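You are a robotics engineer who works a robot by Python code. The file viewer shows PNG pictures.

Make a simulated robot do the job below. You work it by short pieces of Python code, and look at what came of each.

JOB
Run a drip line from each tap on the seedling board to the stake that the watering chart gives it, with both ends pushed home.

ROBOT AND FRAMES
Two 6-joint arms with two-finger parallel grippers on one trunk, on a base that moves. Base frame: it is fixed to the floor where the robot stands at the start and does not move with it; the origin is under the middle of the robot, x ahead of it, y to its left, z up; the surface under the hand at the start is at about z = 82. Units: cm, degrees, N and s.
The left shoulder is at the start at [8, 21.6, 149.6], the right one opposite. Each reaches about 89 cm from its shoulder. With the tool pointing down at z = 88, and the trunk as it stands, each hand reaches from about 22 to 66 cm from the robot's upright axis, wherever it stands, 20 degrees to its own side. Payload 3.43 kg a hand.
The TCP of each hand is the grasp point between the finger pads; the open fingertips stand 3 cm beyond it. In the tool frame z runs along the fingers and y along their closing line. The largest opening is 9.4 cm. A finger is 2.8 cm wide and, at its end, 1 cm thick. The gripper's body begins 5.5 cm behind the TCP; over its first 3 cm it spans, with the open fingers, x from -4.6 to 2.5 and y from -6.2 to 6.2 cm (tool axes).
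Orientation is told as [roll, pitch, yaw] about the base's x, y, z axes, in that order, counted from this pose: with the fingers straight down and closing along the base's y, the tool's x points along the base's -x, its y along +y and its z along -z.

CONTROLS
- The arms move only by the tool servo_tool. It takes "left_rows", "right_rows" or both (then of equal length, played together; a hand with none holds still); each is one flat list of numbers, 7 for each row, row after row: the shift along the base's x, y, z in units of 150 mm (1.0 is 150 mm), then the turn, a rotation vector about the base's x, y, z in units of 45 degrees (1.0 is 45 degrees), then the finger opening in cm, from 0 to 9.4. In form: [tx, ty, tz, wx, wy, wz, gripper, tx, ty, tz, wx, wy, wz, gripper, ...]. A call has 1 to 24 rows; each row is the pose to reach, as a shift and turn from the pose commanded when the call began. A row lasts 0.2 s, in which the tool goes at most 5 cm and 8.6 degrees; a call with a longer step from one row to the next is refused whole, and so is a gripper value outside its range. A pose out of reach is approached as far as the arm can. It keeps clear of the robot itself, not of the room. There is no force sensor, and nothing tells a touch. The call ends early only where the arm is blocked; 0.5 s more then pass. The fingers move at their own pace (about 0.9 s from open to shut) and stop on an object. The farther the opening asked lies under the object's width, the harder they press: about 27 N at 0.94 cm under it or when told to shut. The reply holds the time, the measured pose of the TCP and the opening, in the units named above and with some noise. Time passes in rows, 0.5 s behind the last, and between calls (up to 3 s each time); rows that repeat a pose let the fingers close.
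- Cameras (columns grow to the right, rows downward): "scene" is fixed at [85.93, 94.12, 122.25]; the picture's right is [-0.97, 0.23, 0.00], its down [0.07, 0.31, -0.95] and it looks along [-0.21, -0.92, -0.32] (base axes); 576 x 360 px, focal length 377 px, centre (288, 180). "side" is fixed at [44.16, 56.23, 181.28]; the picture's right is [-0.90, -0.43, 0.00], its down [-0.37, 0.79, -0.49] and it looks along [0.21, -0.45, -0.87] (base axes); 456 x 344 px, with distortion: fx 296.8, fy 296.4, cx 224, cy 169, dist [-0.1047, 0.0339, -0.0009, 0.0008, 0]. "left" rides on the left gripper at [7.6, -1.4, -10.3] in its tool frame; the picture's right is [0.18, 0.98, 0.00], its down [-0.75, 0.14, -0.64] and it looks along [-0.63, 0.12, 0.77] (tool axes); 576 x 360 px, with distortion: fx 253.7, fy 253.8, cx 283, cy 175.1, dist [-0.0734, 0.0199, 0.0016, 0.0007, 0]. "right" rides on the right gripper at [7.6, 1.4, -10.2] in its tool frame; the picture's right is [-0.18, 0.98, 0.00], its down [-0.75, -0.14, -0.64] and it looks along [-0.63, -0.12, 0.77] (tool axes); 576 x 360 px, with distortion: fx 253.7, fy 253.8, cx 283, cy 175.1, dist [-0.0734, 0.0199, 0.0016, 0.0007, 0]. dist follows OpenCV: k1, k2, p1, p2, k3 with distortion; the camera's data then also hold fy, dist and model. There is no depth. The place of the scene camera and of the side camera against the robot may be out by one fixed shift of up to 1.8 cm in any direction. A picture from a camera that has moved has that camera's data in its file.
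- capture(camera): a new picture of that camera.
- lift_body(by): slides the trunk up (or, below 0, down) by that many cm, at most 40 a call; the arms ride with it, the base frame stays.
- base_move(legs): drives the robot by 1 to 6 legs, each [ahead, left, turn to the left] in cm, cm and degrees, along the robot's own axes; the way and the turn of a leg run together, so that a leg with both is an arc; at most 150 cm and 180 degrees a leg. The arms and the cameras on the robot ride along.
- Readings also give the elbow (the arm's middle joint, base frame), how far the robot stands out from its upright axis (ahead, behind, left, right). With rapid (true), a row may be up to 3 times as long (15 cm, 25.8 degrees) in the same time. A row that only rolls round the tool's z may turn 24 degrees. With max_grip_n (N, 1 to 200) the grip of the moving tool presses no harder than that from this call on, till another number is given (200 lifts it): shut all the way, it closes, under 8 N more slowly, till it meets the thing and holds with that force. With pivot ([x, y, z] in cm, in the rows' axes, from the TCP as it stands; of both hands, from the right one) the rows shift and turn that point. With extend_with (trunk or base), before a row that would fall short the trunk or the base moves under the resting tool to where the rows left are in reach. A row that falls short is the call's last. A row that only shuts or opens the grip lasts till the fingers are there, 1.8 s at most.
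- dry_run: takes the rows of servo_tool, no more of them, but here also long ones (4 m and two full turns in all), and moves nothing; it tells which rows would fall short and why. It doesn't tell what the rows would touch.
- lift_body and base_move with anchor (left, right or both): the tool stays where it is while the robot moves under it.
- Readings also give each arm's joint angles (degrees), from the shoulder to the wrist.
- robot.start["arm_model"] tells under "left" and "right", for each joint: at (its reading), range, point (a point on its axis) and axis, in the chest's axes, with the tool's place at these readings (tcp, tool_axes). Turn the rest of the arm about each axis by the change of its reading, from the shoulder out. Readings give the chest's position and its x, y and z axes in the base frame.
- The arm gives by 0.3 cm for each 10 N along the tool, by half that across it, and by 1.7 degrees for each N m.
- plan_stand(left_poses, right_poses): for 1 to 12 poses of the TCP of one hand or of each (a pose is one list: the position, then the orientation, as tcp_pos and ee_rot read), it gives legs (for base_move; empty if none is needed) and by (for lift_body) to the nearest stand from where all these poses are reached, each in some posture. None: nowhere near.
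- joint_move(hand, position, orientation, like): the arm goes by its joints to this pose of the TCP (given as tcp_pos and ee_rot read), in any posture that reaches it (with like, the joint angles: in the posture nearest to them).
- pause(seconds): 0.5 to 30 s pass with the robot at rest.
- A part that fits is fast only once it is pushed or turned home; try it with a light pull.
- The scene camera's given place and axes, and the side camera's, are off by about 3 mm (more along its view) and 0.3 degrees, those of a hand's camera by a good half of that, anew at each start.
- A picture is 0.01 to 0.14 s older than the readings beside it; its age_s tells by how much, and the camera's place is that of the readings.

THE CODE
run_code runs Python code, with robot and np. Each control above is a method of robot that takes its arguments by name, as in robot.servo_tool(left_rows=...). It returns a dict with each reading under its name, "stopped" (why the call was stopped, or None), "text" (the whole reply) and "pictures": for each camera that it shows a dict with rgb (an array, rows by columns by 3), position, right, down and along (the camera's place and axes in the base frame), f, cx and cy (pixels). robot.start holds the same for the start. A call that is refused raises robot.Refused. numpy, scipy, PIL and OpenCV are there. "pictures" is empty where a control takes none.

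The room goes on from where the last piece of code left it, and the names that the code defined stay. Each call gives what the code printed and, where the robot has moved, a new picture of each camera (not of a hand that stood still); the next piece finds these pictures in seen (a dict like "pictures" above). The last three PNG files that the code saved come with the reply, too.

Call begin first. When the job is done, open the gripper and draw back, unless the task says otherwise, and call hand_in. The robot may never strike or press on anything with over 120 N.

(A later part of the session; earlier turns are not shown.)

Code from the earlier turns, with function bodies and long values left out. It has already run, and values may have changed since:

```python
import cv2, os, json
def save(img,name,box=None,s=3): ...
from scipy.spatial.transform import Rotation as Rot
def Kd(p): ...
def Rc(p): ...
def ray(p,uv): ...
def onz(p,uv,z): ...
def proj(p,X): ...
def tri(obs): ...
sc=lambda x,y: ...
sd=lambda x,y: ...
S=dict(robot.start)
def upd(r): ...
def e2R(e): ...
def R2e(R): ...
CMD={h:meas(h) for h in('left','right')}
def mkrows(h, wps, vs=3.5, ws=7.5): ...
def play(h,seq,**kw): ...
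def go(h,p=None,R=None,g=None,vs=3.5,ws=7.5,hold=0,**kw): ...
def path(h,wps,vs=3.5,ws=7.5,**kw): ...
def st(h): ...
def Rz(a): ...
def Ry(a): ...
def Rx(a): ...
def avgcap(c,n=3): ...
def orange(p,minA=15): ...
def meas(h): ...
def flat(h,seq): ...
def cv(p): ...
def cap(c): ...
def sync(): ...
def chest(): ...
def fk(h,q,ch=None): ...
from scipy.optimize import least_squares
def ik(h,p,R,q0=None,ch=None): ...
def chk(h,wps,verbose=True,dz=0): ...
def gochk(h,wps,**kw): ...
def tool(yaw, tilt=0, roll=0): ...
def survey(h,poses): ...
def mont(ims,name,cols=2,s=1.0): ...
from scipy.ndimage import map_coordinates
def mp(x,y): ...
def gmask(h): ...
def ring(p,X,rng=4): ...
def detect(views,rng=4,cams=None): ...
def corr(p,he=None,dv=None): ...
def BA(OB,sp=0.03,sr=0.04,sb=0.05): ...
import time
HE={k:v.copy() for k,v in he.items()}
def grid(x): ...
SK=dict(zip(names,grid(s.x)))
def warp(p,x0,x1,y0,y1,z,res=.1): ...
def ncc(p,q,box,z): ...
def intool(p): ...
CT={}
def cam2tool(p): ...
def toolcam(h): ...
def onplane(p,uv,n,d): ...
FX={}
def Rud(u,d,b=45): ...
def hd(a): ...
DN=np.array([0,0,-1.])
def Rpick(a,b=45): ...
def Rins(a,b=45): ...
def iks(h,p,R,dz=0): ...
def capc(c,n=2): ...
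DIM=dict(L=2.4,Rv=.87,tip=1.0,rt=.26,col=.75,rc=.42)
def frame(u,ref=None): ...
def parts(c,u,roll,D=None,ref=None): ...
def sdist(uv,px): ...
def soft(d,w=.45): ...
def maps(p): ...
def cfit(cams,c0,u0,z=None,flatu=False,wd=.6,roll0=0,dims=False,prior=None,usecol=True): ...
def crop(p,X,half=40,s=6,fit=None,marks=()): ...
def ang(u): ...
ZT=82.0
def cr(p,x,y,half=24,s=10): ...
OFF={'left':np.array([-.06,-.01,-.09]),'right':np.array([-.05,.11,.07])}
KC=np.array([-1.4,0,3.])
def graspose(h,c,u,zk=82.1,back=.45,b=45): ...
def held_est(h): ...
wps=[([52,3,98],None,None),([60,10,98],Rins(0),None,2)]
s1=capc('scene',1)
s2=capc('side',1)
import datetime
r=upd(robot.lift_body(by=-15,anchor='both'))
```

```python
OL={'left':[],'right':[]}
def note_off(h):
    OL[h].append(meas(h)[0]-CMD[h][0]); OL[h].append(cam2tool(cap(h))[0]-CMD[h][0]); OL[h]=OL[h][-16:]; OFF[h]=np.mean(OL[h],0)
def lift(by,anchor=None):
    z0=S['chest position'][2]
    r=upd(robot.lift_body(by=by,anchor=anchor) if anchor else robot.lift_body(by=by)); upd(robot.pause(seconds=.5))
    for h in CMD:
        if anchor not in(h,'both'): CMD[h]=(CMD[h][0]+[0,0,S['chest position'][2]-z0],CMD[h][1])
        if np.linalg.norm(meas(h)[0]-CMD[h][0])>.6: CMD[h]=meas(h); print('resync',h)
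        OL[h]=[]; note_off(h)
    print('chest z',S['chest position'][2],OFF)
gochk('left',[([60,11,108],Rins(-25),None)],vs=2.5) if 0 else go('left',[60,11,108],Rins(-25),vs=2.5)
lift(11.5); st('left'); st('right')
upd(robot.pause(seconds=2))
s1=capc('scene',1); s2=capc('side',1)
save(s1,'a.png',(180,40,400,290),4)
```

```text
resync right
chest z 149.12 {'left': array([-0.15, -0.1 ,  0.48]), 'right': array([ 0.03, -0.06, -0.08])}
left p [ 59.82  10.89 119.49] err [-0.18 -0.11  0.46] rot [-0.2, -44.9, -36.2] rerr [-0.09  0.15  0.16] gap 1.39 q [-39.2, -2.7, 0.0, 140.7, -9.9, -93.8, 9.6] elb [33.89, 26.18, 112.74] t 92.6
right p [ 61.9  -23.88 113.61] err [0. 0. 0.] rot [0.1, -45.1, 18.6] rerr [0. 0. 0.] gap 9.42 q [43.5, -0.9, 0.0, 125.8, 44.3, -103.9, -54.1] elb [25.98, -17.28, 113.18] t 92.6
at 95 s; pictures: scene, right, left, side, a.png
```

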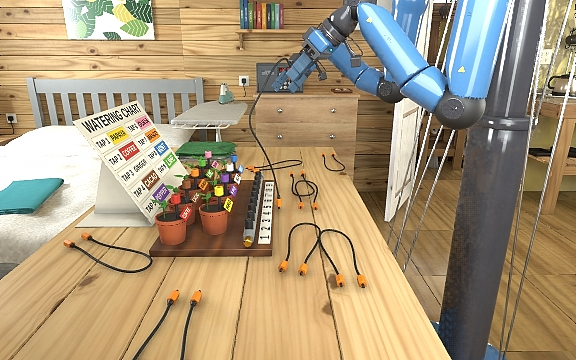

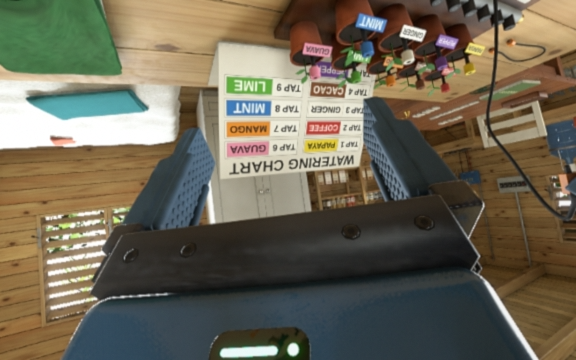

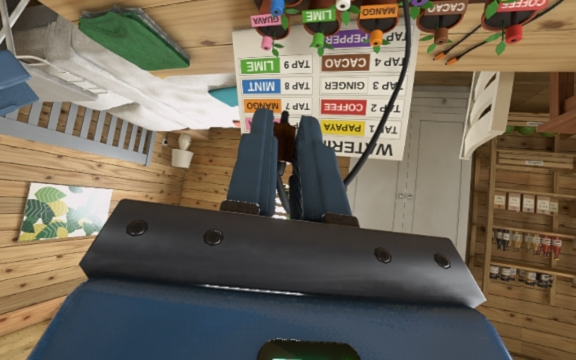

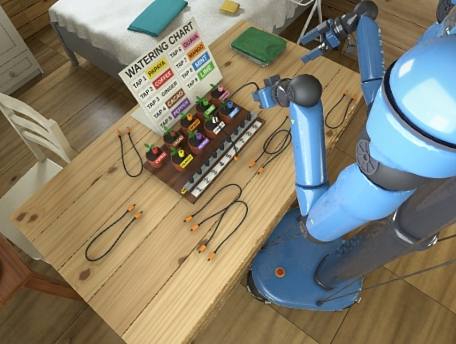

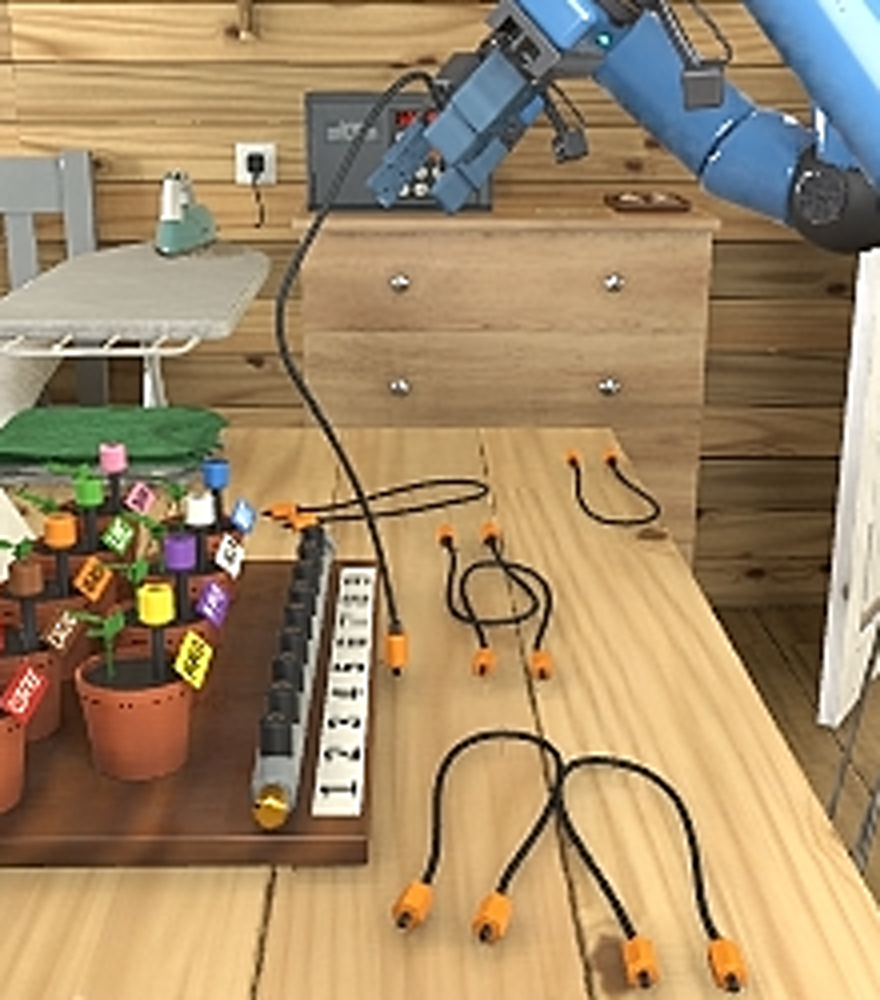

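```python
gochk('left',[([61,10,124],None,None,3)],vs=1.5); st('left')
gochk('right',[([52,-12,100],Rins(30),4.5),([54,3,94],Rins(30),None,3)]); st('right'); note_off('right')
upd(robot.pause(seconds=2))
ca=capc('right',1); upd(robot.pause(seconds=.5)); cb=capc('right',1)
s1=capc('scene',1)
print(orange(ca),orange(cb))
save(s1,'a.png',(180,40,400,290),4); save(cb,'b.png',None,2)
```

```text
left p [ 60.74   9.91 124.45] err [-0.26 -0.09  0.45] rot [-0.2, -44.9, -36.2] rerr [-0.09  0.15  0.16] gap 1.39 q [-39.6, 6.6, 0.0, 142.4, -10.5, -104.8, 7.9] elb [37.61, 21.33, 113.77] t 96.6
short/blocked clock: 98.6
left_tcp_pos: [61.52, -2.45, 124.44]
left_ee_rot: [-0.2, -44.9, -36.2]
left_finger_gap: 1.39
left_joint angles: [-39.6, 6.6, 0.0, 142.4, -10.4, -104.8, 7.9]
left_elbow: [37.61, 21.33, 113.77]
right_tcp_pos: [53.01, -30.38, 108.35]
right_ee_rot: [0.2, -45.0, 18.5]
right_finger_gap: 4.5
right_joint angles: [41.9, -14.1, 0.0, 128.4, 42.4, -95.4, -60.4]
right_elbow: [21.01, -10.58, 113.23]
right hand out of reach, approached as far as the arm can: row 3 (row 3: the arm would meet the robot's body; short by 2.1 cm and 0.0 degrees)
right joints allow a turn about the tool's z of: [230.0,
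right p [ 58.   -19.2  108.35] err [0. 0. 0.] rot [0.2, -45.0, 18.5] rerr [0. 0. 0.] gap 4.5 q [41.9, -14.1, 0.0, 128.4, 42.4, -95.4, -60.4] elb [21.01, -10.58, 113.23] t 98.6
[(array([573.71,  10.71]), array([572,   9,   4,   5,  17], dtype=int32)), (array([542.47,  24.68]), array([540,  23,   5,   5,  19], dtype=int32)), (array([446.47,  35.12]), array([441,  28,  12,  16, 139], dtype=int32)), (array([319.46,  56.99]), array([306,  47,  29,  25, 156], dtype=int32)), (array([370.11,  59.25]), array([366,  57,   9,   6,  28], dtype=int32)), (array([272.98,  75.76]), array([264,  65,  21,  24, 246], dtype=int32)), (array([364.72, 110.96]), array([361, 106,  10,  11,  75], dtype=int32)), (array([571.4 , 126.89]), array([567, 122,   9,  10,  75], dtype=int32))] [(array([573.71,  10.71]), array([572,   9,   4,   5,  17], dtype=int32)), (array([542.47,  24.68]), array([540,  23,   5,   5,  19], dtype=int32)), (array([446.9 ,  35.13]), array([443,  28,  10,  16, 125], dtype=int32)), (array([332.29,  51.81]), array([329,  48,   7,   7,  31], dtype=int32)), (array([276.15,  74.6 ]), array([269,  69,  17,  11, 131], dtype=int32)), (array([267.56,  85.2 ]), array([265,  82,   6,   7,  25], dtype=int32)), (array([364.62, 110.77]), array([361, 106,   9,  11,  74], dtype=int32)), (array([571.66, 127.43]), array([568, 123,   8,  10,  65], dtype=int32))]
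at 101 s; pictures: scene, right, left, side, a.png, b.png
```

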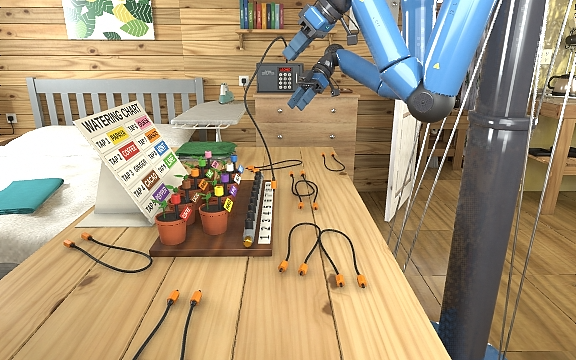

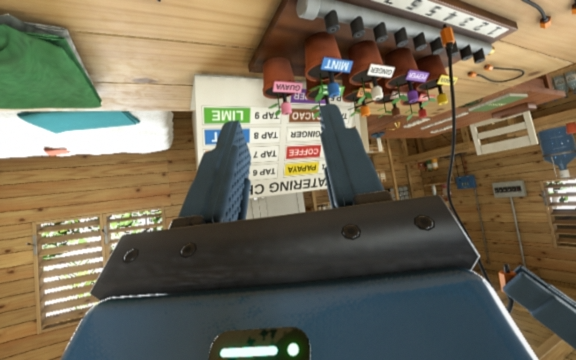

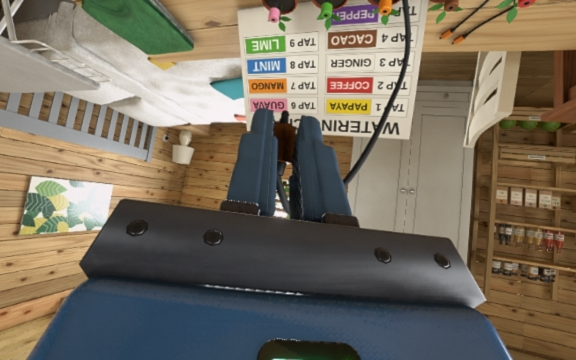

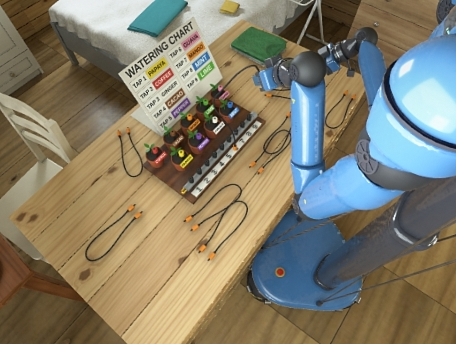

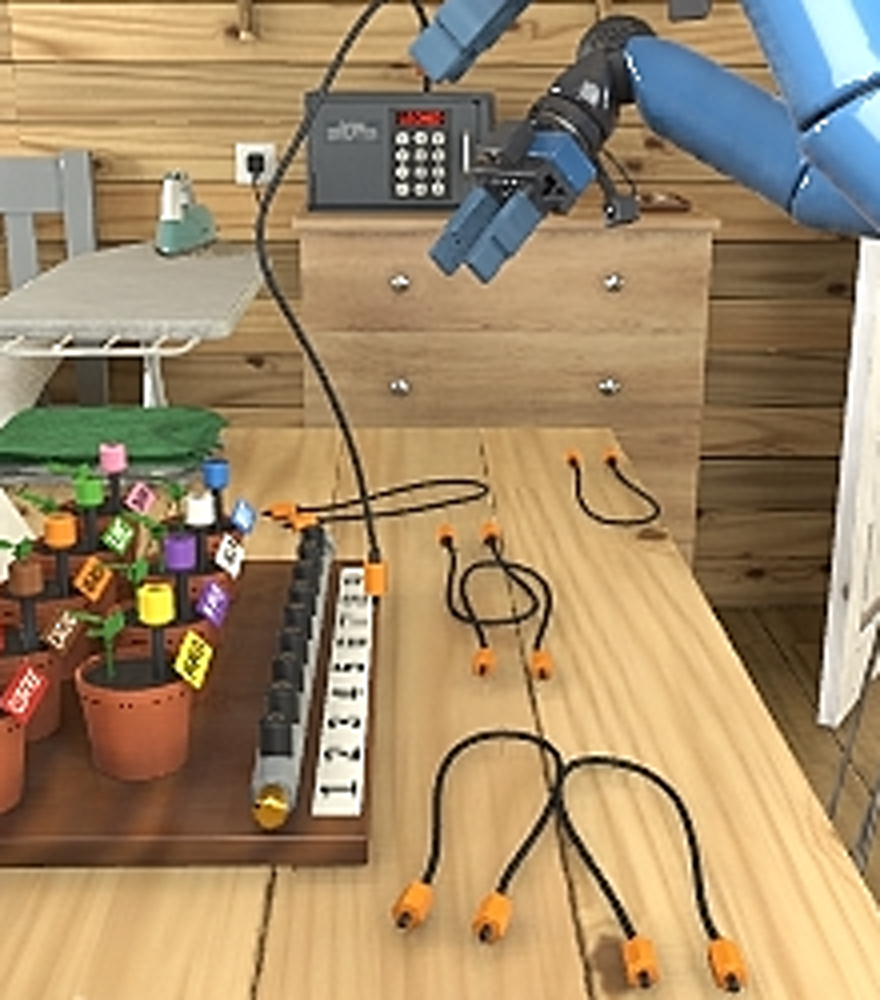

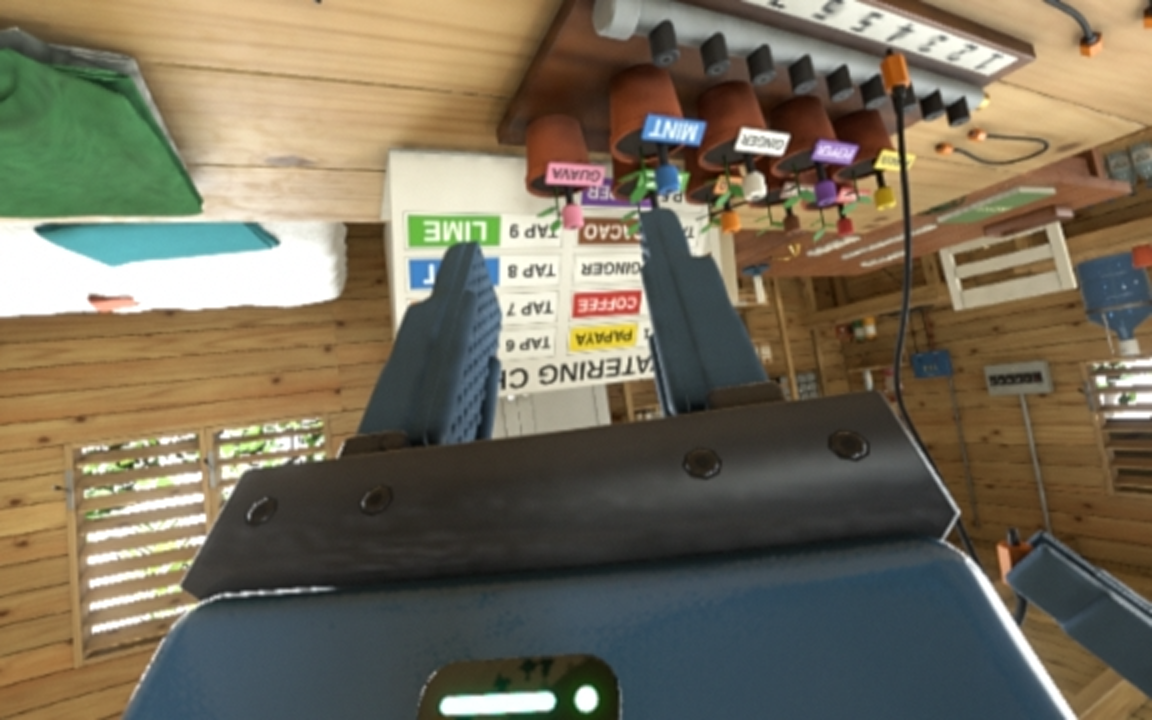

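```python
B,res=tri([(s1,(273.4,184.1)),(cb,(446.7,35.1))]); print(B,res)
def dry(h,wps):
    seq=mkrows(h,wps,6,14)
    if len(seq)>24: seq=[seq[i] for i in np.linspace(0,len(seq)-1,24).round().astype(int)]
    r=robot.dry_run(**{h+'_rows':flat(h,seq)}); return r
wps=[([61,-8,98],Rins(30),None),(B-8*hd(30)+[0,0,3],Rins(30),None,3)]
chk('right',wps); r=dry('right',wps); print(r)
```

```text
[66.6  13.5  89.54] [array([0., 0.]), array([-0.1,  0. ])]
chk right n 11 worst margin 20.9 (0, array([ 36., -17.,   0., 126.,  40., -87., -60.])) end q [-30. -18.   0. 103.  -0. -40.   0.] elbow z 113.5 jump 15
{'stopped': None, 'text': "right hand would fall short: row 1, 2, 3, 4, 5, 6, 7, 8, 9, 10 (row 1: the arm would meet the robot's body; short by 5.2 cm and 0.0 degrees; another posture of the arm reaches the last pose; with extend_with the robot looks for a place from which the rows are in reach)", 'right hand would fall short': "row 1, 2, 3, 4, 5, 6, 7, 8, 9, 10 (row 1: the arm would meet the robot's body; short by 5.2 cm and 0.0 degrees; another posture of the arm reaches the last pose; with extend_with the robot looks for a place from which the rows are in reach)", 'pictures': {}}
at 101 s; pictures: scene, side
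```

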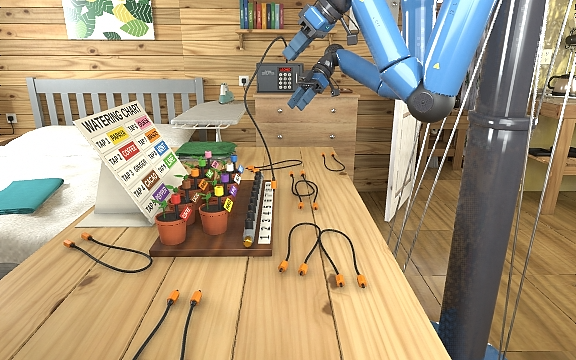

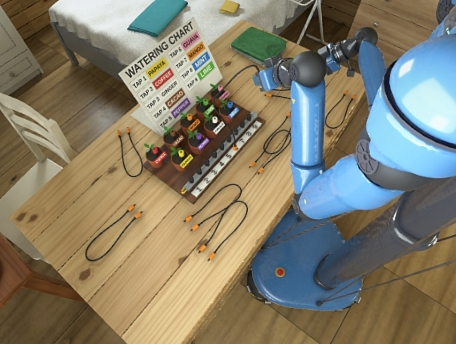

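```python
def gochk(h,wps,**kw):
    ok=chk(h,wps,False); r=dry(h,wps)
    if 'would fall short' in r['text'] and 'no row' not in r['text']:
        chk(h,wps); print(r['text']); raise RuntimeError('path not ok')
    if not ok: chk(h,wps)
    r=path(h,wps,**kw)
    if r.get('bad'): raise RuntimeError('blocked')
    return r
wps=[([66,-14,104],Rins(50),None),([62,0,96],Rins(55),None),(B-8*hd(55)+[0,0,3],Rins(55),None,3)]
chk('right',wps); print(dry('right',wps)['text'])
```

```text
chk right n 12 worst margin 20.6 (0, array([ 37., -11.,   0., 123.,  43., -94., -63.])) end q [-10. -12.   0.  98.  37. -57. -58.] elbow z 112.8 jump 7
every row is in reach
at 101 s; pictures: scene, side
```

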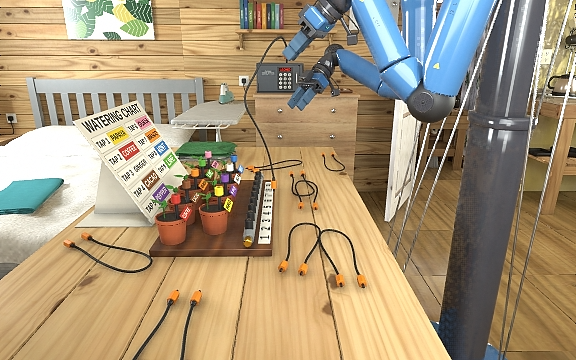

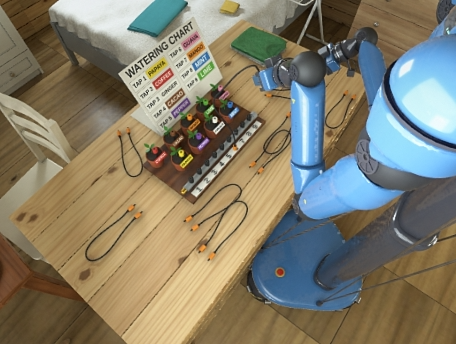

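```python
gochk('right',[([66,-14,104],Rins(50),None),([67,2,95],Rins(70),None,3)]); note_off('right'); v1=capc('right',2)
gochk('right',[(B-7*hd(55)+[0,0,3],Rins(55),None,3)]); note_off('right'); v2=capc('right',2)
F=cfit([v1,v2],B,[-.1,0,-1]); print(F['c'],F['u'],F['cost'],OFF)
mont([crop(v1,F['c'],40,6,F),crop(v2,F['c'],40,6,F)],'a.png',2)
```

```text
[66.74 13.72 89.7 ] [-0.12 -0.2  -0.97] 216.0601084386154 {'left': array([-0.15, -0.1 ,  0.48]), 'right': array([-0.  , -0.04, -0.1 ])}
at 107 s; pictures: scene, right, side, a.png
```

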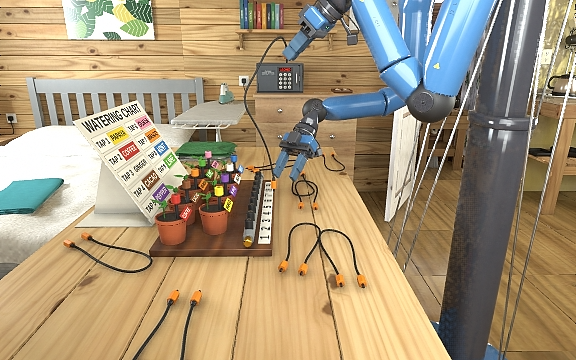

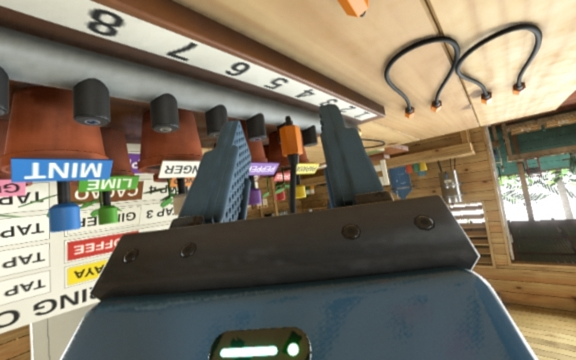

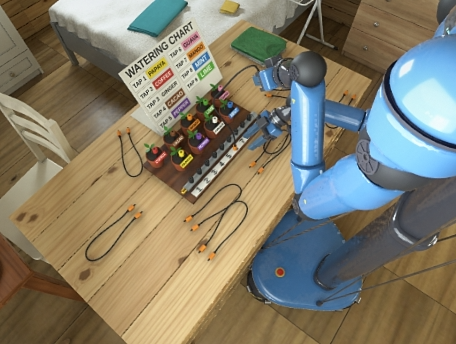

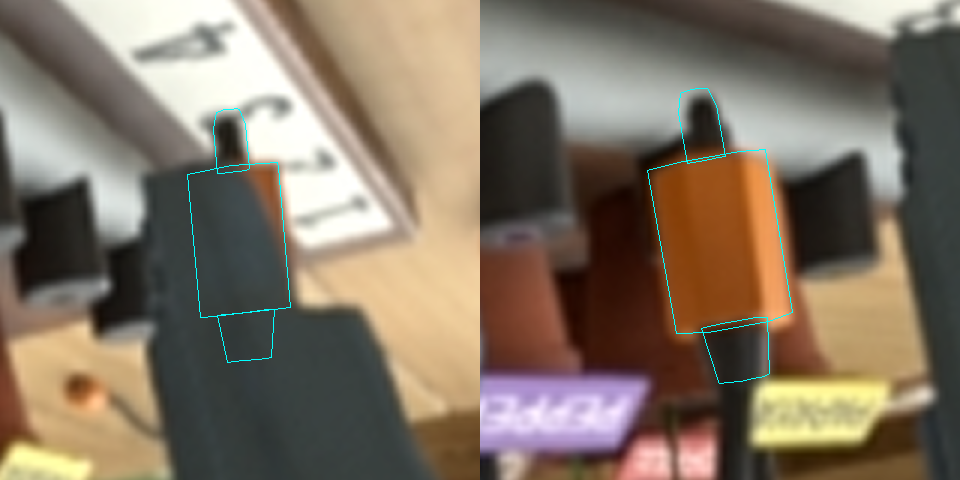

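```python
def toolpose(h): return CMD[h][0]+OFF[h],CMD[h][1]
def fboxes(g):
    o=[]
    for s_ in(1,-1):
        for (x0,x1,t,z0,z1) in((-1.35,1.5,1.0,-1,2.8),(-1.6,1.75,1.9,-5.6,.1)):
            ys=sorted([s_*g/2,s_*(g/2+t)]); o.append((np.array([x0,ys[0],z0]),np.array([x1,ys[1],z1])))
    o.append((np.array([-4.6,-6.2,-9]),np.array([2.5,6.2,-5.5])))
    return o
def capc(c,n=2):
    p=avgcap(c,n); raw=p
    p=corr(p) if c in HE else corr(p,np.zeros(6),FX[c])
    p['hands']={h:(*(cam2tool(raw) if h==c else toolpose(h)),S[h+'_finger_gap']) for h in CMD}
    return p
def occl(p,X,dil=.07):
    X=np.atleast_2d(X); oc=np.zeros(len(X),bool)
    for h,(t,R,g) in p.get('hands',{}).items():
        o=R.T@(p['position']-t); v=(X-p['position'])@R
        for lo,hi in fboxes(g):
            with np.errstate(divide='ignore',invalid='ignore'):
                a=(lo-dil-o)/v; b=(hi+dil-o)/v
            t0=np.minimum(a,b).max(1); t1=np.maximum(a,b).min(1); oc|=(t0<t1)&(t0<1)&(t1>0)
    return oc
def samp(im,q): return np.stack([map_coordinates(im[...,k],[q[...,1],q[...,0]],order=1,mode='nearest') for k in range(3)],-1)
def sil(p,c,u,ro,ref,step=1.2):
    # silhouette samples: (part, i, j, t), pixel, outward normal
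    Ps=parts(c,u,ro,None,ref); UV=[proj(p,x) for x in Ps]; out=[]
    for k in range(3):
        uv=UV[k]; h=cv2.convexHull(uv.astype(np.float32),returnPoints=False).ravel(); cen=uv[h].mean(0)
        for i,j in zip(h,np.roll(h,-1)):
            e=uv[j]-uv[i]; l=np.linalg.norm(e)
            if l<.3: continue
            n=np.array([e[1],-e[0]])/l; n=n if n@(uv[i]-cen)>0 else -n; m=max(1,int(round(l/step)))
            for t in (np.arange(m)+.5)/m: out.append((k,i,j,t,*(uv[i]+t*e),*n,l/m))
    A=np.array(out); k=A[:,0].astype(int); px=A[:,4:6]
    keep=np.where(k==0,(sdist(UV[1],px)>.8)&(sdist(UV[2],px)>.8)|True,sdist(UV[0],px)>1.2)
    # drop the collar's far end (the tube goes on there)
    ax=proj(p,c-u)-proj(p,c); ax/=np.linalg.norm(ax)+1e-9; keep&=~((k==2)&(A[:,6:8]@ax>.5))
    A=A[keep]; X=np.array([Ps[int(a[0])][int(a[1])]*(1-a[3])+Ps[int(a[0])][int(a[2])]*a[3] for a in A])
    ok=~occl(p,X)&(A[:,4]>3)&(A[:,4]<572)&(A[:,5]>3)&(A[:,5]<356)
    return A[ok]
def orn(v):
    r,g,b=v[...,0],v[...,1],v[...,2]
    return np.clip(((r-g)/(r+20)-.17)/.1,0,1)*np.clip(((g-b)/(g+10)-.18)/.17,0,1)
def efit(cams,c0,u0,roll0=0,z=None,flatu=False,prior=None,sched=(5,3,2,1.5,1.5),sp=(1,12),ref=None,fixroll=False):
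    c0=np.array(c0,float); u0,a0,b0=frame(u0,ref); ims=[p['rgb'].astype(float) for p in cams]
    def un(x):
        c=c0+x[:3]; u=u0+np.radians(x[3])*a0+np.radians(x[4])*b0
        if z is not None: c[2]=z
        if flatu: u[2]=0
        return c,u/np.linalg.norm(u),roll0+x[5]
    x=np.zeros(6)
    for rng in sched:
        c,u,ro=un(x); M=[]
        for p,im in zip(cams,ims):
            A=sil(p,c,u,ro,a0)
            if len(A)==0: continue
            ss=np.arange(-rng,rng+.01,.25); q=A[:,None,4:6]+ss[None,:,None]*A[:,None,6:8]; n=A[:,None,6:8]
            vi=samp(im,q-.9*n); vo=samp(im,q+.9*n); vii=samp(im,q-1.8*n); voo=samp(im,q+1.8*n)
            g=np.linalg.norm(vi-vo,axis=-1)
            body=(A[:,0]==0)[:,None]
            w=np.where(body,orn(vii)*(1-.85*orn(voo)*np.clip(voo[...,0]/(vii[...,0]+1)*2-.8,0,1)),np.clip((vo.sum(-1)-vi.sum(-1))/15,0,1)*np.clip((130-vi.max(-1))/40,0,1))
            sc_=g*w*np.exp(-.5*(ss/(rng*1.1))**2); i=sc_.argmax(1); ar=np.arange(len(A))
            # sub-pixel: centroid of the gradient near the pick
            win=np.abs(ss[None]-ss[i][:,None])<=1.01; gg=np.maximum(g-.6*g[ar,i][:,None],0)*win; so=(gg*ss).sum(1)/(gg.sum(1)+1e-9)
            wt=np.sqrt(np.clip(sc_[ar,i]/45,0,1)*A[:,8])*np.where(A[:,0]==2,.6,1); k=sc_[ar,i]>8
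            M.append((p,A[k],(A[:,4:6]+so[:,None]*A[:,6:8])[k],wt[k]))
        def f(x):
            c,u,ro=un(x); Pn=np.concatenate(parts(c,u,ro,None,a0)); r=[]; o=np.array([0,12,48])
            for p,A,tg,wt in M:
                if not len(A): continue
                uv=proj(p,Pn); b=o[A[:,0].astype(int)]; t=A[:,3:4]
                r.append(wt*(((uv[b+A[:,1].astype(int)]*(1-t)+uv[b+A[:,2].astype(int)]*t)-tg)*A[:,6:8]).sum(1)/.5)
            r.append(x/np.array([sp[0]]*3+[sp[1]]*2+[1 if fixroll else 25]))
            if prior: r.append(prior(c,u))
            return np.concatenate(r)
        s=least_squares(f,x+1e-5,loss='soft_l1' if rng>2 else 'cauchy',f_scale=1.5,x_scale=[.1,.1,.1,3,3,10],max_nfev=15); x=s.x
    c,u,ro=un(x); n=sum(len(m[1]) for m in M)
    cov=np.linalg.inv(s.jac.T@s.jac+1e-9*np.eye(6))
    return dict(c=c,u=u,roll=ro,D=DIM,ref=a0,rms=np.sqrt(np.mean(np.minimum(s.fun[:n]**2,16)))*.5,n=[len(m[1]) for m in M],sd=np.sqrt(np.diag(cov)),tip=c+u*(DIM['L']/2+DIM['tip']))
def bestfit(cams,c0,u0,rolls=(0,30),**kw):
    Fs=[efit(cams,c0,u0,roll0=r,**kw) for r in rolls]; return min(Fs,key=lambda F:F['rms']/np.sqrt(sum(F['n'])+1))
def pf(F): print('c',F['c'],'u',F['u'].round(3),'az',round(ang(F['u']),1),'roll',round(F['roll']),'rms',round(F['rms'],2),'n',F['n'],'sd',F['sd'])
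def fingerlines(p):
    o=[]
    for h,(t,R,g) in p['hands'].items():
        for lo,hi in fboxes(g)[:4]:
            for y in(lo[1],hi[1]): o.append(np.array([[lo[0],y,lo[2]],[lo[0],y,hi[2]],[hi[0],y,hi[2]],[hi[0],y,lo[2]]])@R.T+t)
    return [x for x in o if ((x-p['position'])@p['along']).min()>2 and np.abs(proj(p,x)).max()<1500]
go('right',g=7,hold=1); v2=capc('right',2)
gochk('right',[(B-9*hd(80)+[0,0,5],Rins(70),None,3)]); note_off('right'); v1=capc('right',2)
t=time.time(); F=bestfit([v1,v2],B,[-.1,0,-1]); pf(F); print(time.time()-t)
mont([crop(v,F['c'],60,5,F,fingerlines(v)) for v in(v1,v2)],'a.png',2)
```

```text
c [66.58 13.49 89.8 ] u [-0.1  -0.12 -0.99] az -129.7 roll 17 rms 0.65 n [95, 114] sd [0.02 0.03 0.01 0.57 0.86 1.3 ]
1.1225864887237549
at 113 s; pictures: scene, right, side, a.png
```

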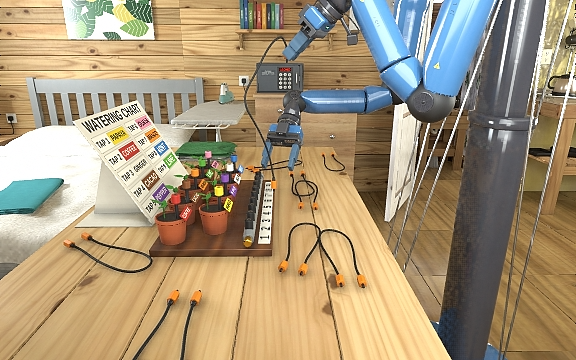

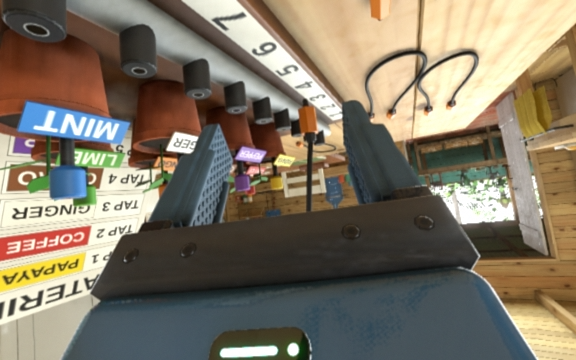

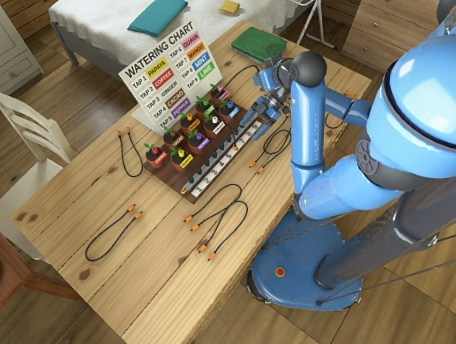

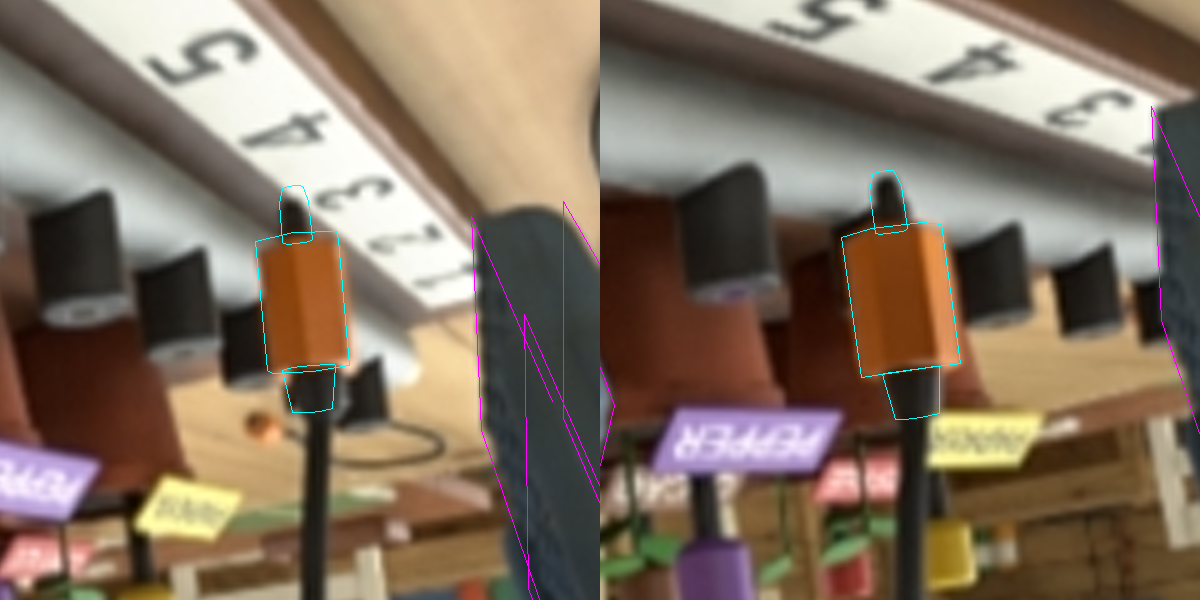

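```python
DIM.update(tip=.82,rt=.23)
def airpose(h,c,u,a,ku=-.8,kd=1.05):
    u=np.array(u)/np.linalg.norm(u); d=hd(a)-(hd(a)@u)*u; d/=np.linalg.norm(d); R=Rud(u,d)
    return c+ku*u+kd*d-R@KC-OFF[h],R,d
p,R,d=airpose('right',F['c'],F['u'],55)
gochk('right',[(p-4*d,R,3.6,1)]); gochk('right',[(p,R,None,3)],vs=1.5); note_off('right'); v3=capc('right',2)
F3=bestfit([v1,v2,v3],F['c'],F['u']); pf(F3)
s1=capc('scene',1)
mont([crop(v3,F['c'],60,5,F3,fingerlines(v3)),crop(s1,F['c'],30,10,F3,fingerlines(s1))],'a.png',2)
```

```text
c [66.64 13.62 89.77] u [-0.07 -0.08 -0.99] az -130.4 roll 16 rms 0.62 n [96, 112, 125] sd [0.01 0.02 0.01 0.46 0.64 1.1 ]
at 121 s; pictures: scene, right, side, a.png
```

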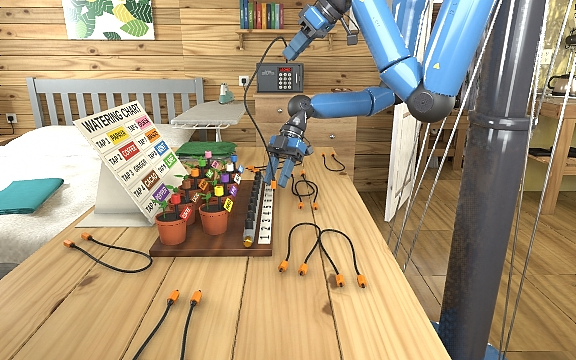

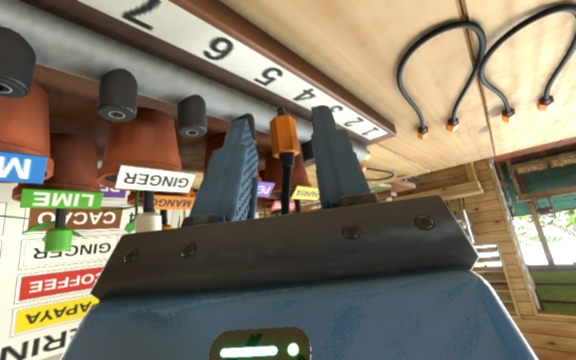

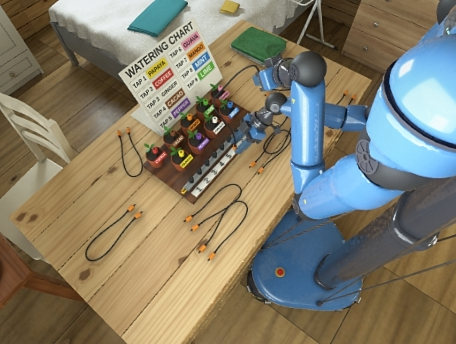

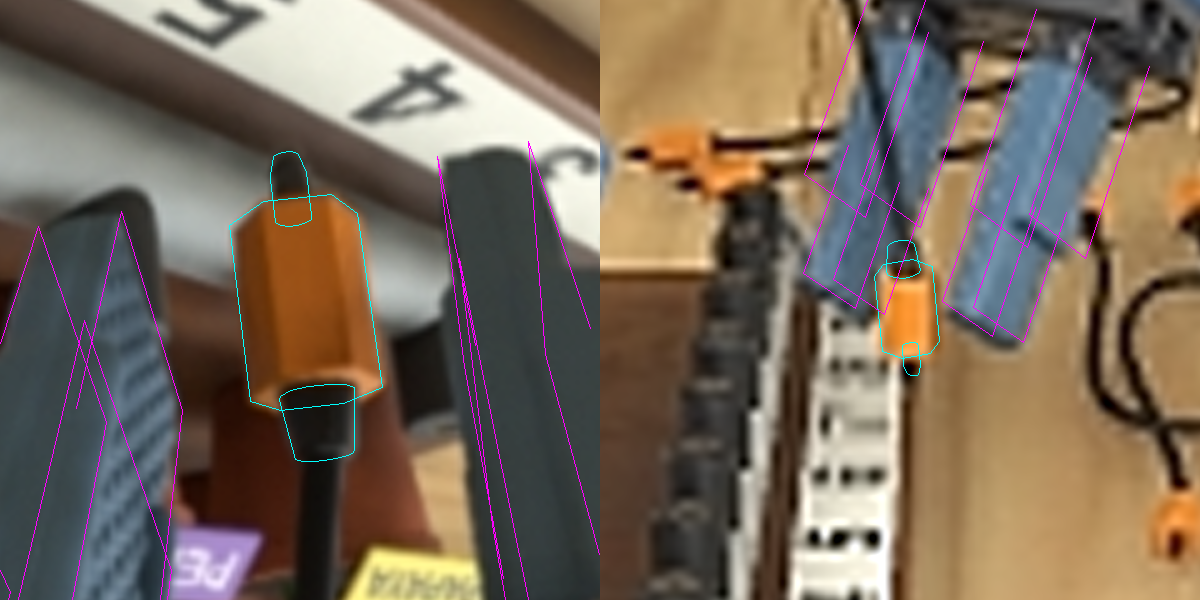

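```python
p,R,d=airpose('right',F3['c'],F3['u'],55,ku=-.65)
go('right',p,R,hold=2); go('right',g=0,hold=1); st('right'); v4=capc('right',2); s1=capc('scene',1)
F4=bestfit([v4],F3['c'],F3['u'],sp=(.2,3)); pf(F4)
mont([crop(v4,F['c'],60,5,F4),crop(s1,F['c'],30,10,F4)],'a.png',2)
```

```text
right p [65.72 12.16 91.77] err [ 0.12  0.02 -0.09] rot [0.6, -38.9, 42.6] rerr [-0.   -0.15 -0.52] gap 1.29 q [-19.4, -2.7, 0.0, 90.2, 25.9, -57.2, -43.3] elb [26.19, -14.78, 112.87] t 126.6
c [67.41 14.38 89.24] u [-0.12 -0.11 -0.99] az -137.4 roll 7 rms 0.33 n [49] sd [0.07 0.08 0.05 0.73 0.83 5.66]
at 127 s; pictures: scene, right, side, a.png
```

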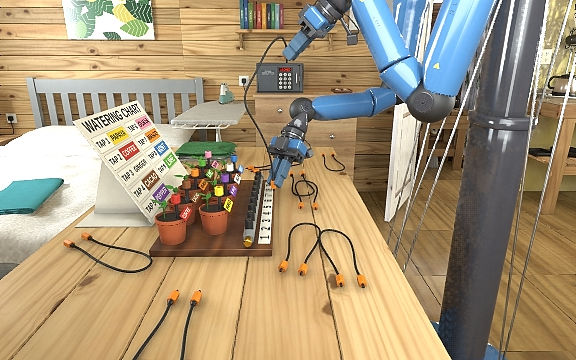

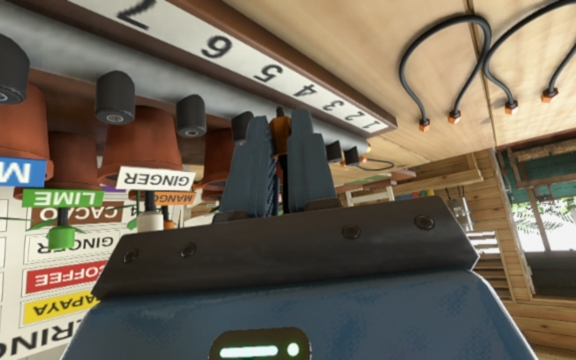

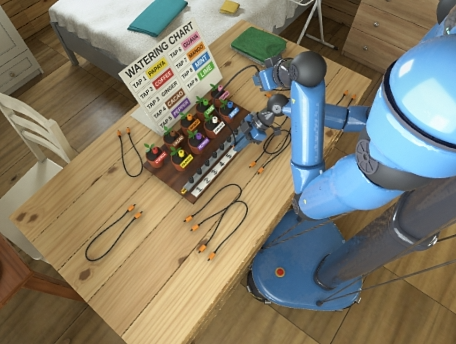

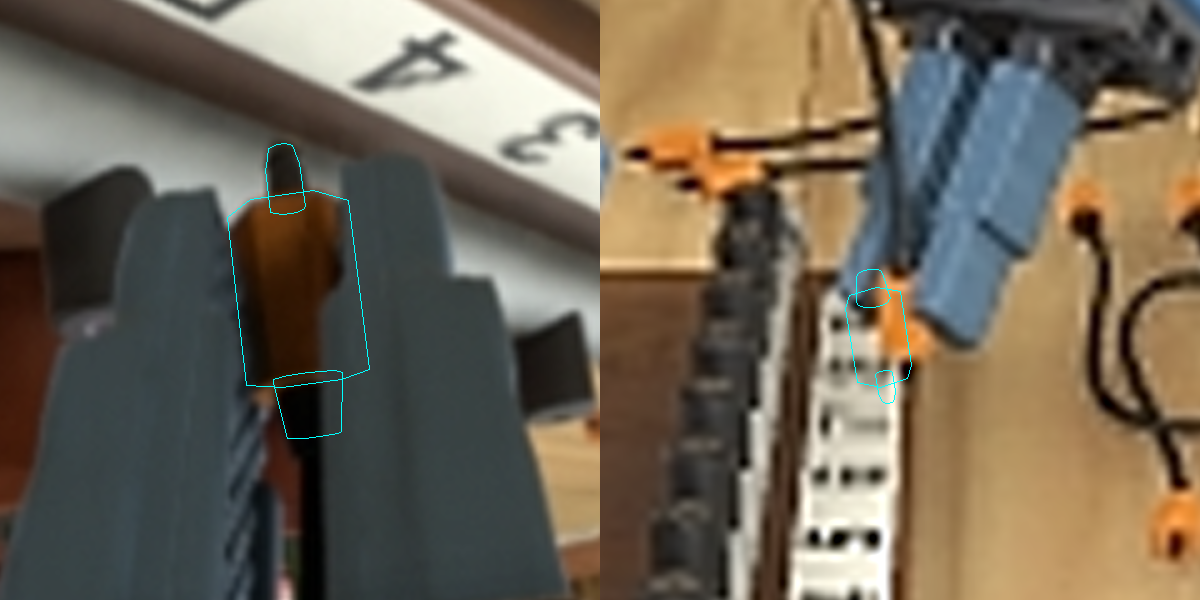

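```python
from scipy.spatial.distance import cdist
def boxpts(lo,hi,sp=1.3):
    ax=[np.linspace(lo[i],hi[i],max(2,int(np.ceil((hi[i]-lo[i])/sp))+1)) for i in range(3)]
    Gd=np.stack(np.meshgrid(*ax,indexing='ij'),-1).reshape(-1,3); k=(np.isclose(Gd,lo)|np.isclose(Gd,hi)).any(1); return Gd[k]
def handpts(h,p,R,g,q=None,ch=None):
    Pn=[boxpts(lo,hi) for lo,hi in fboxes(g)[:4]]+[boxpts(np.array([-4.6,-6.2,-11]),np.array([2.5,6.2,-5.5]),2)]
    Pn=np.concatenate(Pn); rad=np.zeros(len(Pn))
    cpos=CT[h][0]-1.2*CT[h][1][:,2]; sph=[(cpos,2.4),(cpos+[-1.5,0,-2.5],1.2),([0,0,-13],4.5),([0,0,-16.5],4.5),([0,0,-20.5],5.2)]
    Pn=np.r_[Pn,[s[0] for s in sph]]@R.T+p; rad=np.r_[rad,[s[1] for s in sph]]
    if q is not None:
        pts=fk(h,q,ch)[2]; 
        for a,b,r_ in((pts[5],pts[4],4.6),(pts[4],pts[3],5.2),(pts[3],pts[1],6)):
            tt=np.linspace(0,1,7)[:,None]; Pn=np.r_[Pn,a+(b-a)*tt]; rad=np.r_[rad,[r_]*7]
    return Pn,rad
DONE=set()
def scenepts(skip=()):
    Pn=[];rad=[]
    for n,X in SK.items():
        for dz in(-.9,-2): Pn.append(X+[0,0,dz]); rad.append(1.0)
        if n in DONE and n not in skip:
            for dz in(.9,2.1): Pn.append(X+[0,0,dz]); rad.append(.85)
        if n[0]!='T':
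            Pn+= [X+[1.2,0,-7.8]]; rad+=[4.6]
            for dy in(-2,0,2): Pn.append(X+[-2.7,dy,-3.8]); rad.append(1.2)
    return np.array(Pn),np.array(rad)
def scenedist(Pn,rad,skip=()):
    Q,rq=scenepts(skip); d=(cdist(Pn,Q)-rad[:,None]-rq[None]).min()
    tb=np.where(Pn[:,0]>40-rad,Pn[:,2]-ZT-rad,99).min()
    dd=np.maximum(np.maximum(np.array([66,-9,70])-Pn,Pn-np.array([93,39,83.8])),0); bd=(np.linalg.norm(dd,axis=1)-rad).min()
    a=np.array([93.5,82.]); b=np.array([113.5,109.]); w=Pn[:,[0,2]]; t=np.clip((w-a)@(b-a)/((b-a)@(b-a)),0,1)
    dc=np.hypot(np.linalg.norm(w-a-t[:,None]*(b-a),axis=1),np.maximum(np.maximum(-21-Pn[:,1],Pn[:,1]-23.5),0))-rad
    return dict(sock=d,table=tb,board=bd,chart=dc.min())
OTH={'left':'right','right':'left'}
def clear(h,wps,other=None,verbose=True,skip=()):
    o=OTH[h]; seq=mkrows(h,wps,2.5,7); q=np.array(S[h+'_joint angles'])
    if other is None: Po,ro=handpts(o,*toolpose(o),S[o+'_finger_gap'],S[o+'_joint angles'])
    else: Po,ro=handpts(o,other[0],other[1],S[o+'_finger_gap'],ik(o,*other)[0])
    g=S[h+'_finger_gap']; out={}; last=None
    for i,(p,R,gg) in enumerate(seq):
        if last is not None and np.allclose(p,last[0]) and np.allclose(R,last[1]): continue
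        last=(p,R); g=g if gg is None else max(gg,1.3); q=ik(h,p+OFF[h],R,q)[0]; Pn,rad=handpts(h,p+OFF[h],R,g,q)
        d=scenedist(Pn,rad,skip); d['hand']=(cdist(Pn,Po)-rad[:,None]-ro[None]).min()
        for k,v in d.items():
            if k not in out or v<out[k][0]: out[k]=(round(float(v),1),i)
    if verbose: print('clear',h,len(seq),out)
    return out
def viewpose(h,X,a,D=27,dep=28,tilt=45,side=0):
    R=tool(a+side,tilt); v=np.cos(np.radians(dep))*hd(a)+np.sin(np.radians(dep))*DN
    return X-D*v-R@CT[h][0]-OFF[h],R
HC={}  # held connector in the tool frame: (centre, axis)
def setheld(h,c,u,tp=None):
    t,R=tp or toolpose(h); HC[h]=(R.T@(c-t),R.T@u)
setheld('right',F3['c'],F3['u']); HC['left']=held_est('left'); print(HC)
TIP=lambda: DIM['L']/2+DIM['tip']
def inspose(h,n,a,above):
    c,u=HC[h]; R=Rins(a); w=R@u; ax=np.cross(w,DN); R=Rot.from_rotvec(ax/(np.linalg.norm(ax)+1e-12)*np.arcsin(min(1,np.linalg.norm(ax)))).as_matrix()@R
    return SK[n]+[0,0,above]-R@(c+TIP()*u)-OFF[h],R
pr,Rr=inspose('right','T6',25,1.0); pl,Rl=viewpose('left',SK['T6']+[0,0,1],-70,27)
print(pr,pl)
wr=[(CMD['right'][0]+[0,0,3],None,None),(pr+[0,0,2],Rr,None),(pr,Rr,None,3)]; wl=[([64,20,112],Rins(-50),None),(pl,Rl,None,3)]
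clear('right',wr); clear('left',wl,(pr,Rr)); chk('right',wr); chk('left',wl); print(dry('left',wl)['text'])
```

```text
{'right': (array([-0.2 , -0.  ,  2.72]), array([ 0.71, -0.  ,  0.71])), 'left': (array([-0.6 ,  0.  ,  2.84]), array([0.71, 0.  , 0.71]))}
[69.9   9.6  92.99] [69.4  21.52 99.51]
clear right 11 {'sock': (1.8, 7), 'table': (7.9, 7), 'board': (6.1, 7), 'chart': (22.5, 7), 'hand': (7.6, 1)}
clear left 16 {'sock': (6.8, 12), 'table': (14.9, 12), 'board': (13.1, 12), 'chart': (26.9, 12), 'hand': (3.2, 11)}
chk right n 8 worst margin 50.4 (1, array([-20.,  -4.,   0.,  97.,  19., -56., -30.])) end q [-23.  -4.   0.  91.   2. -42.  -2.] elbow z 112.8 jump 15
chk left n 10 worst margin 5.6 (0, array([-31.,   0.,   0., 141.,   0., -96.,  -0.])) end q [  2.   3.   0.  95.  43. -84. -72.] elbow z 112.8 jump 13
every row is in reach
at 130 s; pictures: scene, side
```

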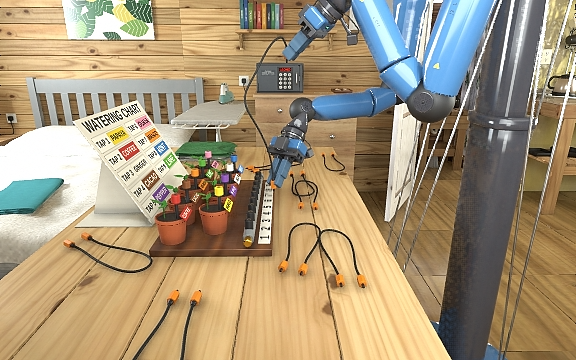

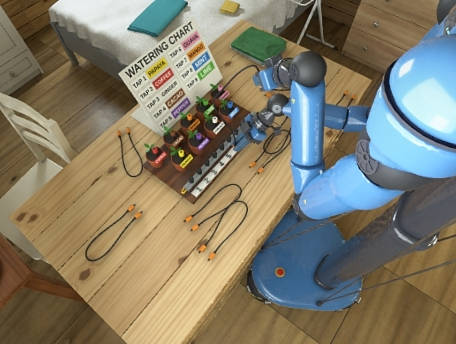

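```python
gochk('right',wr,vs=2); note_off('right'); gochk('left',wl,vs=2.5); note_off('left'); st('left'); st('right')
def ringpts(X,r): t=np.linspace(0,2*np.pi,25); return X+np.c_[r*np.cos(t),r*np.sin(t),0*t]
def heldF(h):
    t,R=toolpose(h); c,u=HC[h]; return dict(c=t+R@c,u=R@u,roll=0,D=DIM,ref=R[:,1]-(R[:,1]@(R@u))*(R@u))
vr=capc('right',3); vl=capc('left',3); Fh=heldF('right')
mont([crop(v,SK['T6']+[0,0,1.5],45,7,Fh,[ringpts(SK['T6'],.3),ringpts(SK['T6'],.85)]) for v in(vr,vl)],'a.png',2)
```

```text
left p [ 69.    21.44 100.02] err [-0.4  -0.09  0.51] rot [-0.2, -44.7, -81.3] rerr [0.23 0.24 0.06] gap 1.39 q [2.2, 3.2, 0.0, 95.9, 42.3, -84.3, -70.8] elb [38.41, 26.8, 113.35] t 138.1
right p [69.82  9.73 92.95] err [-0.08  0.12 -0.04] rot [0.0, -44.9, 13.3] rerr [-0.04  0.09 -0.2 ] gap 1.28 q [-23.7, -3.7, 0.0, 90.7, 1.0, -42.0, -1.4] elb [25.47, -14.8, 113.07] t 138.1
at 138 s; pictures: scene, right, left, side, a.png
```

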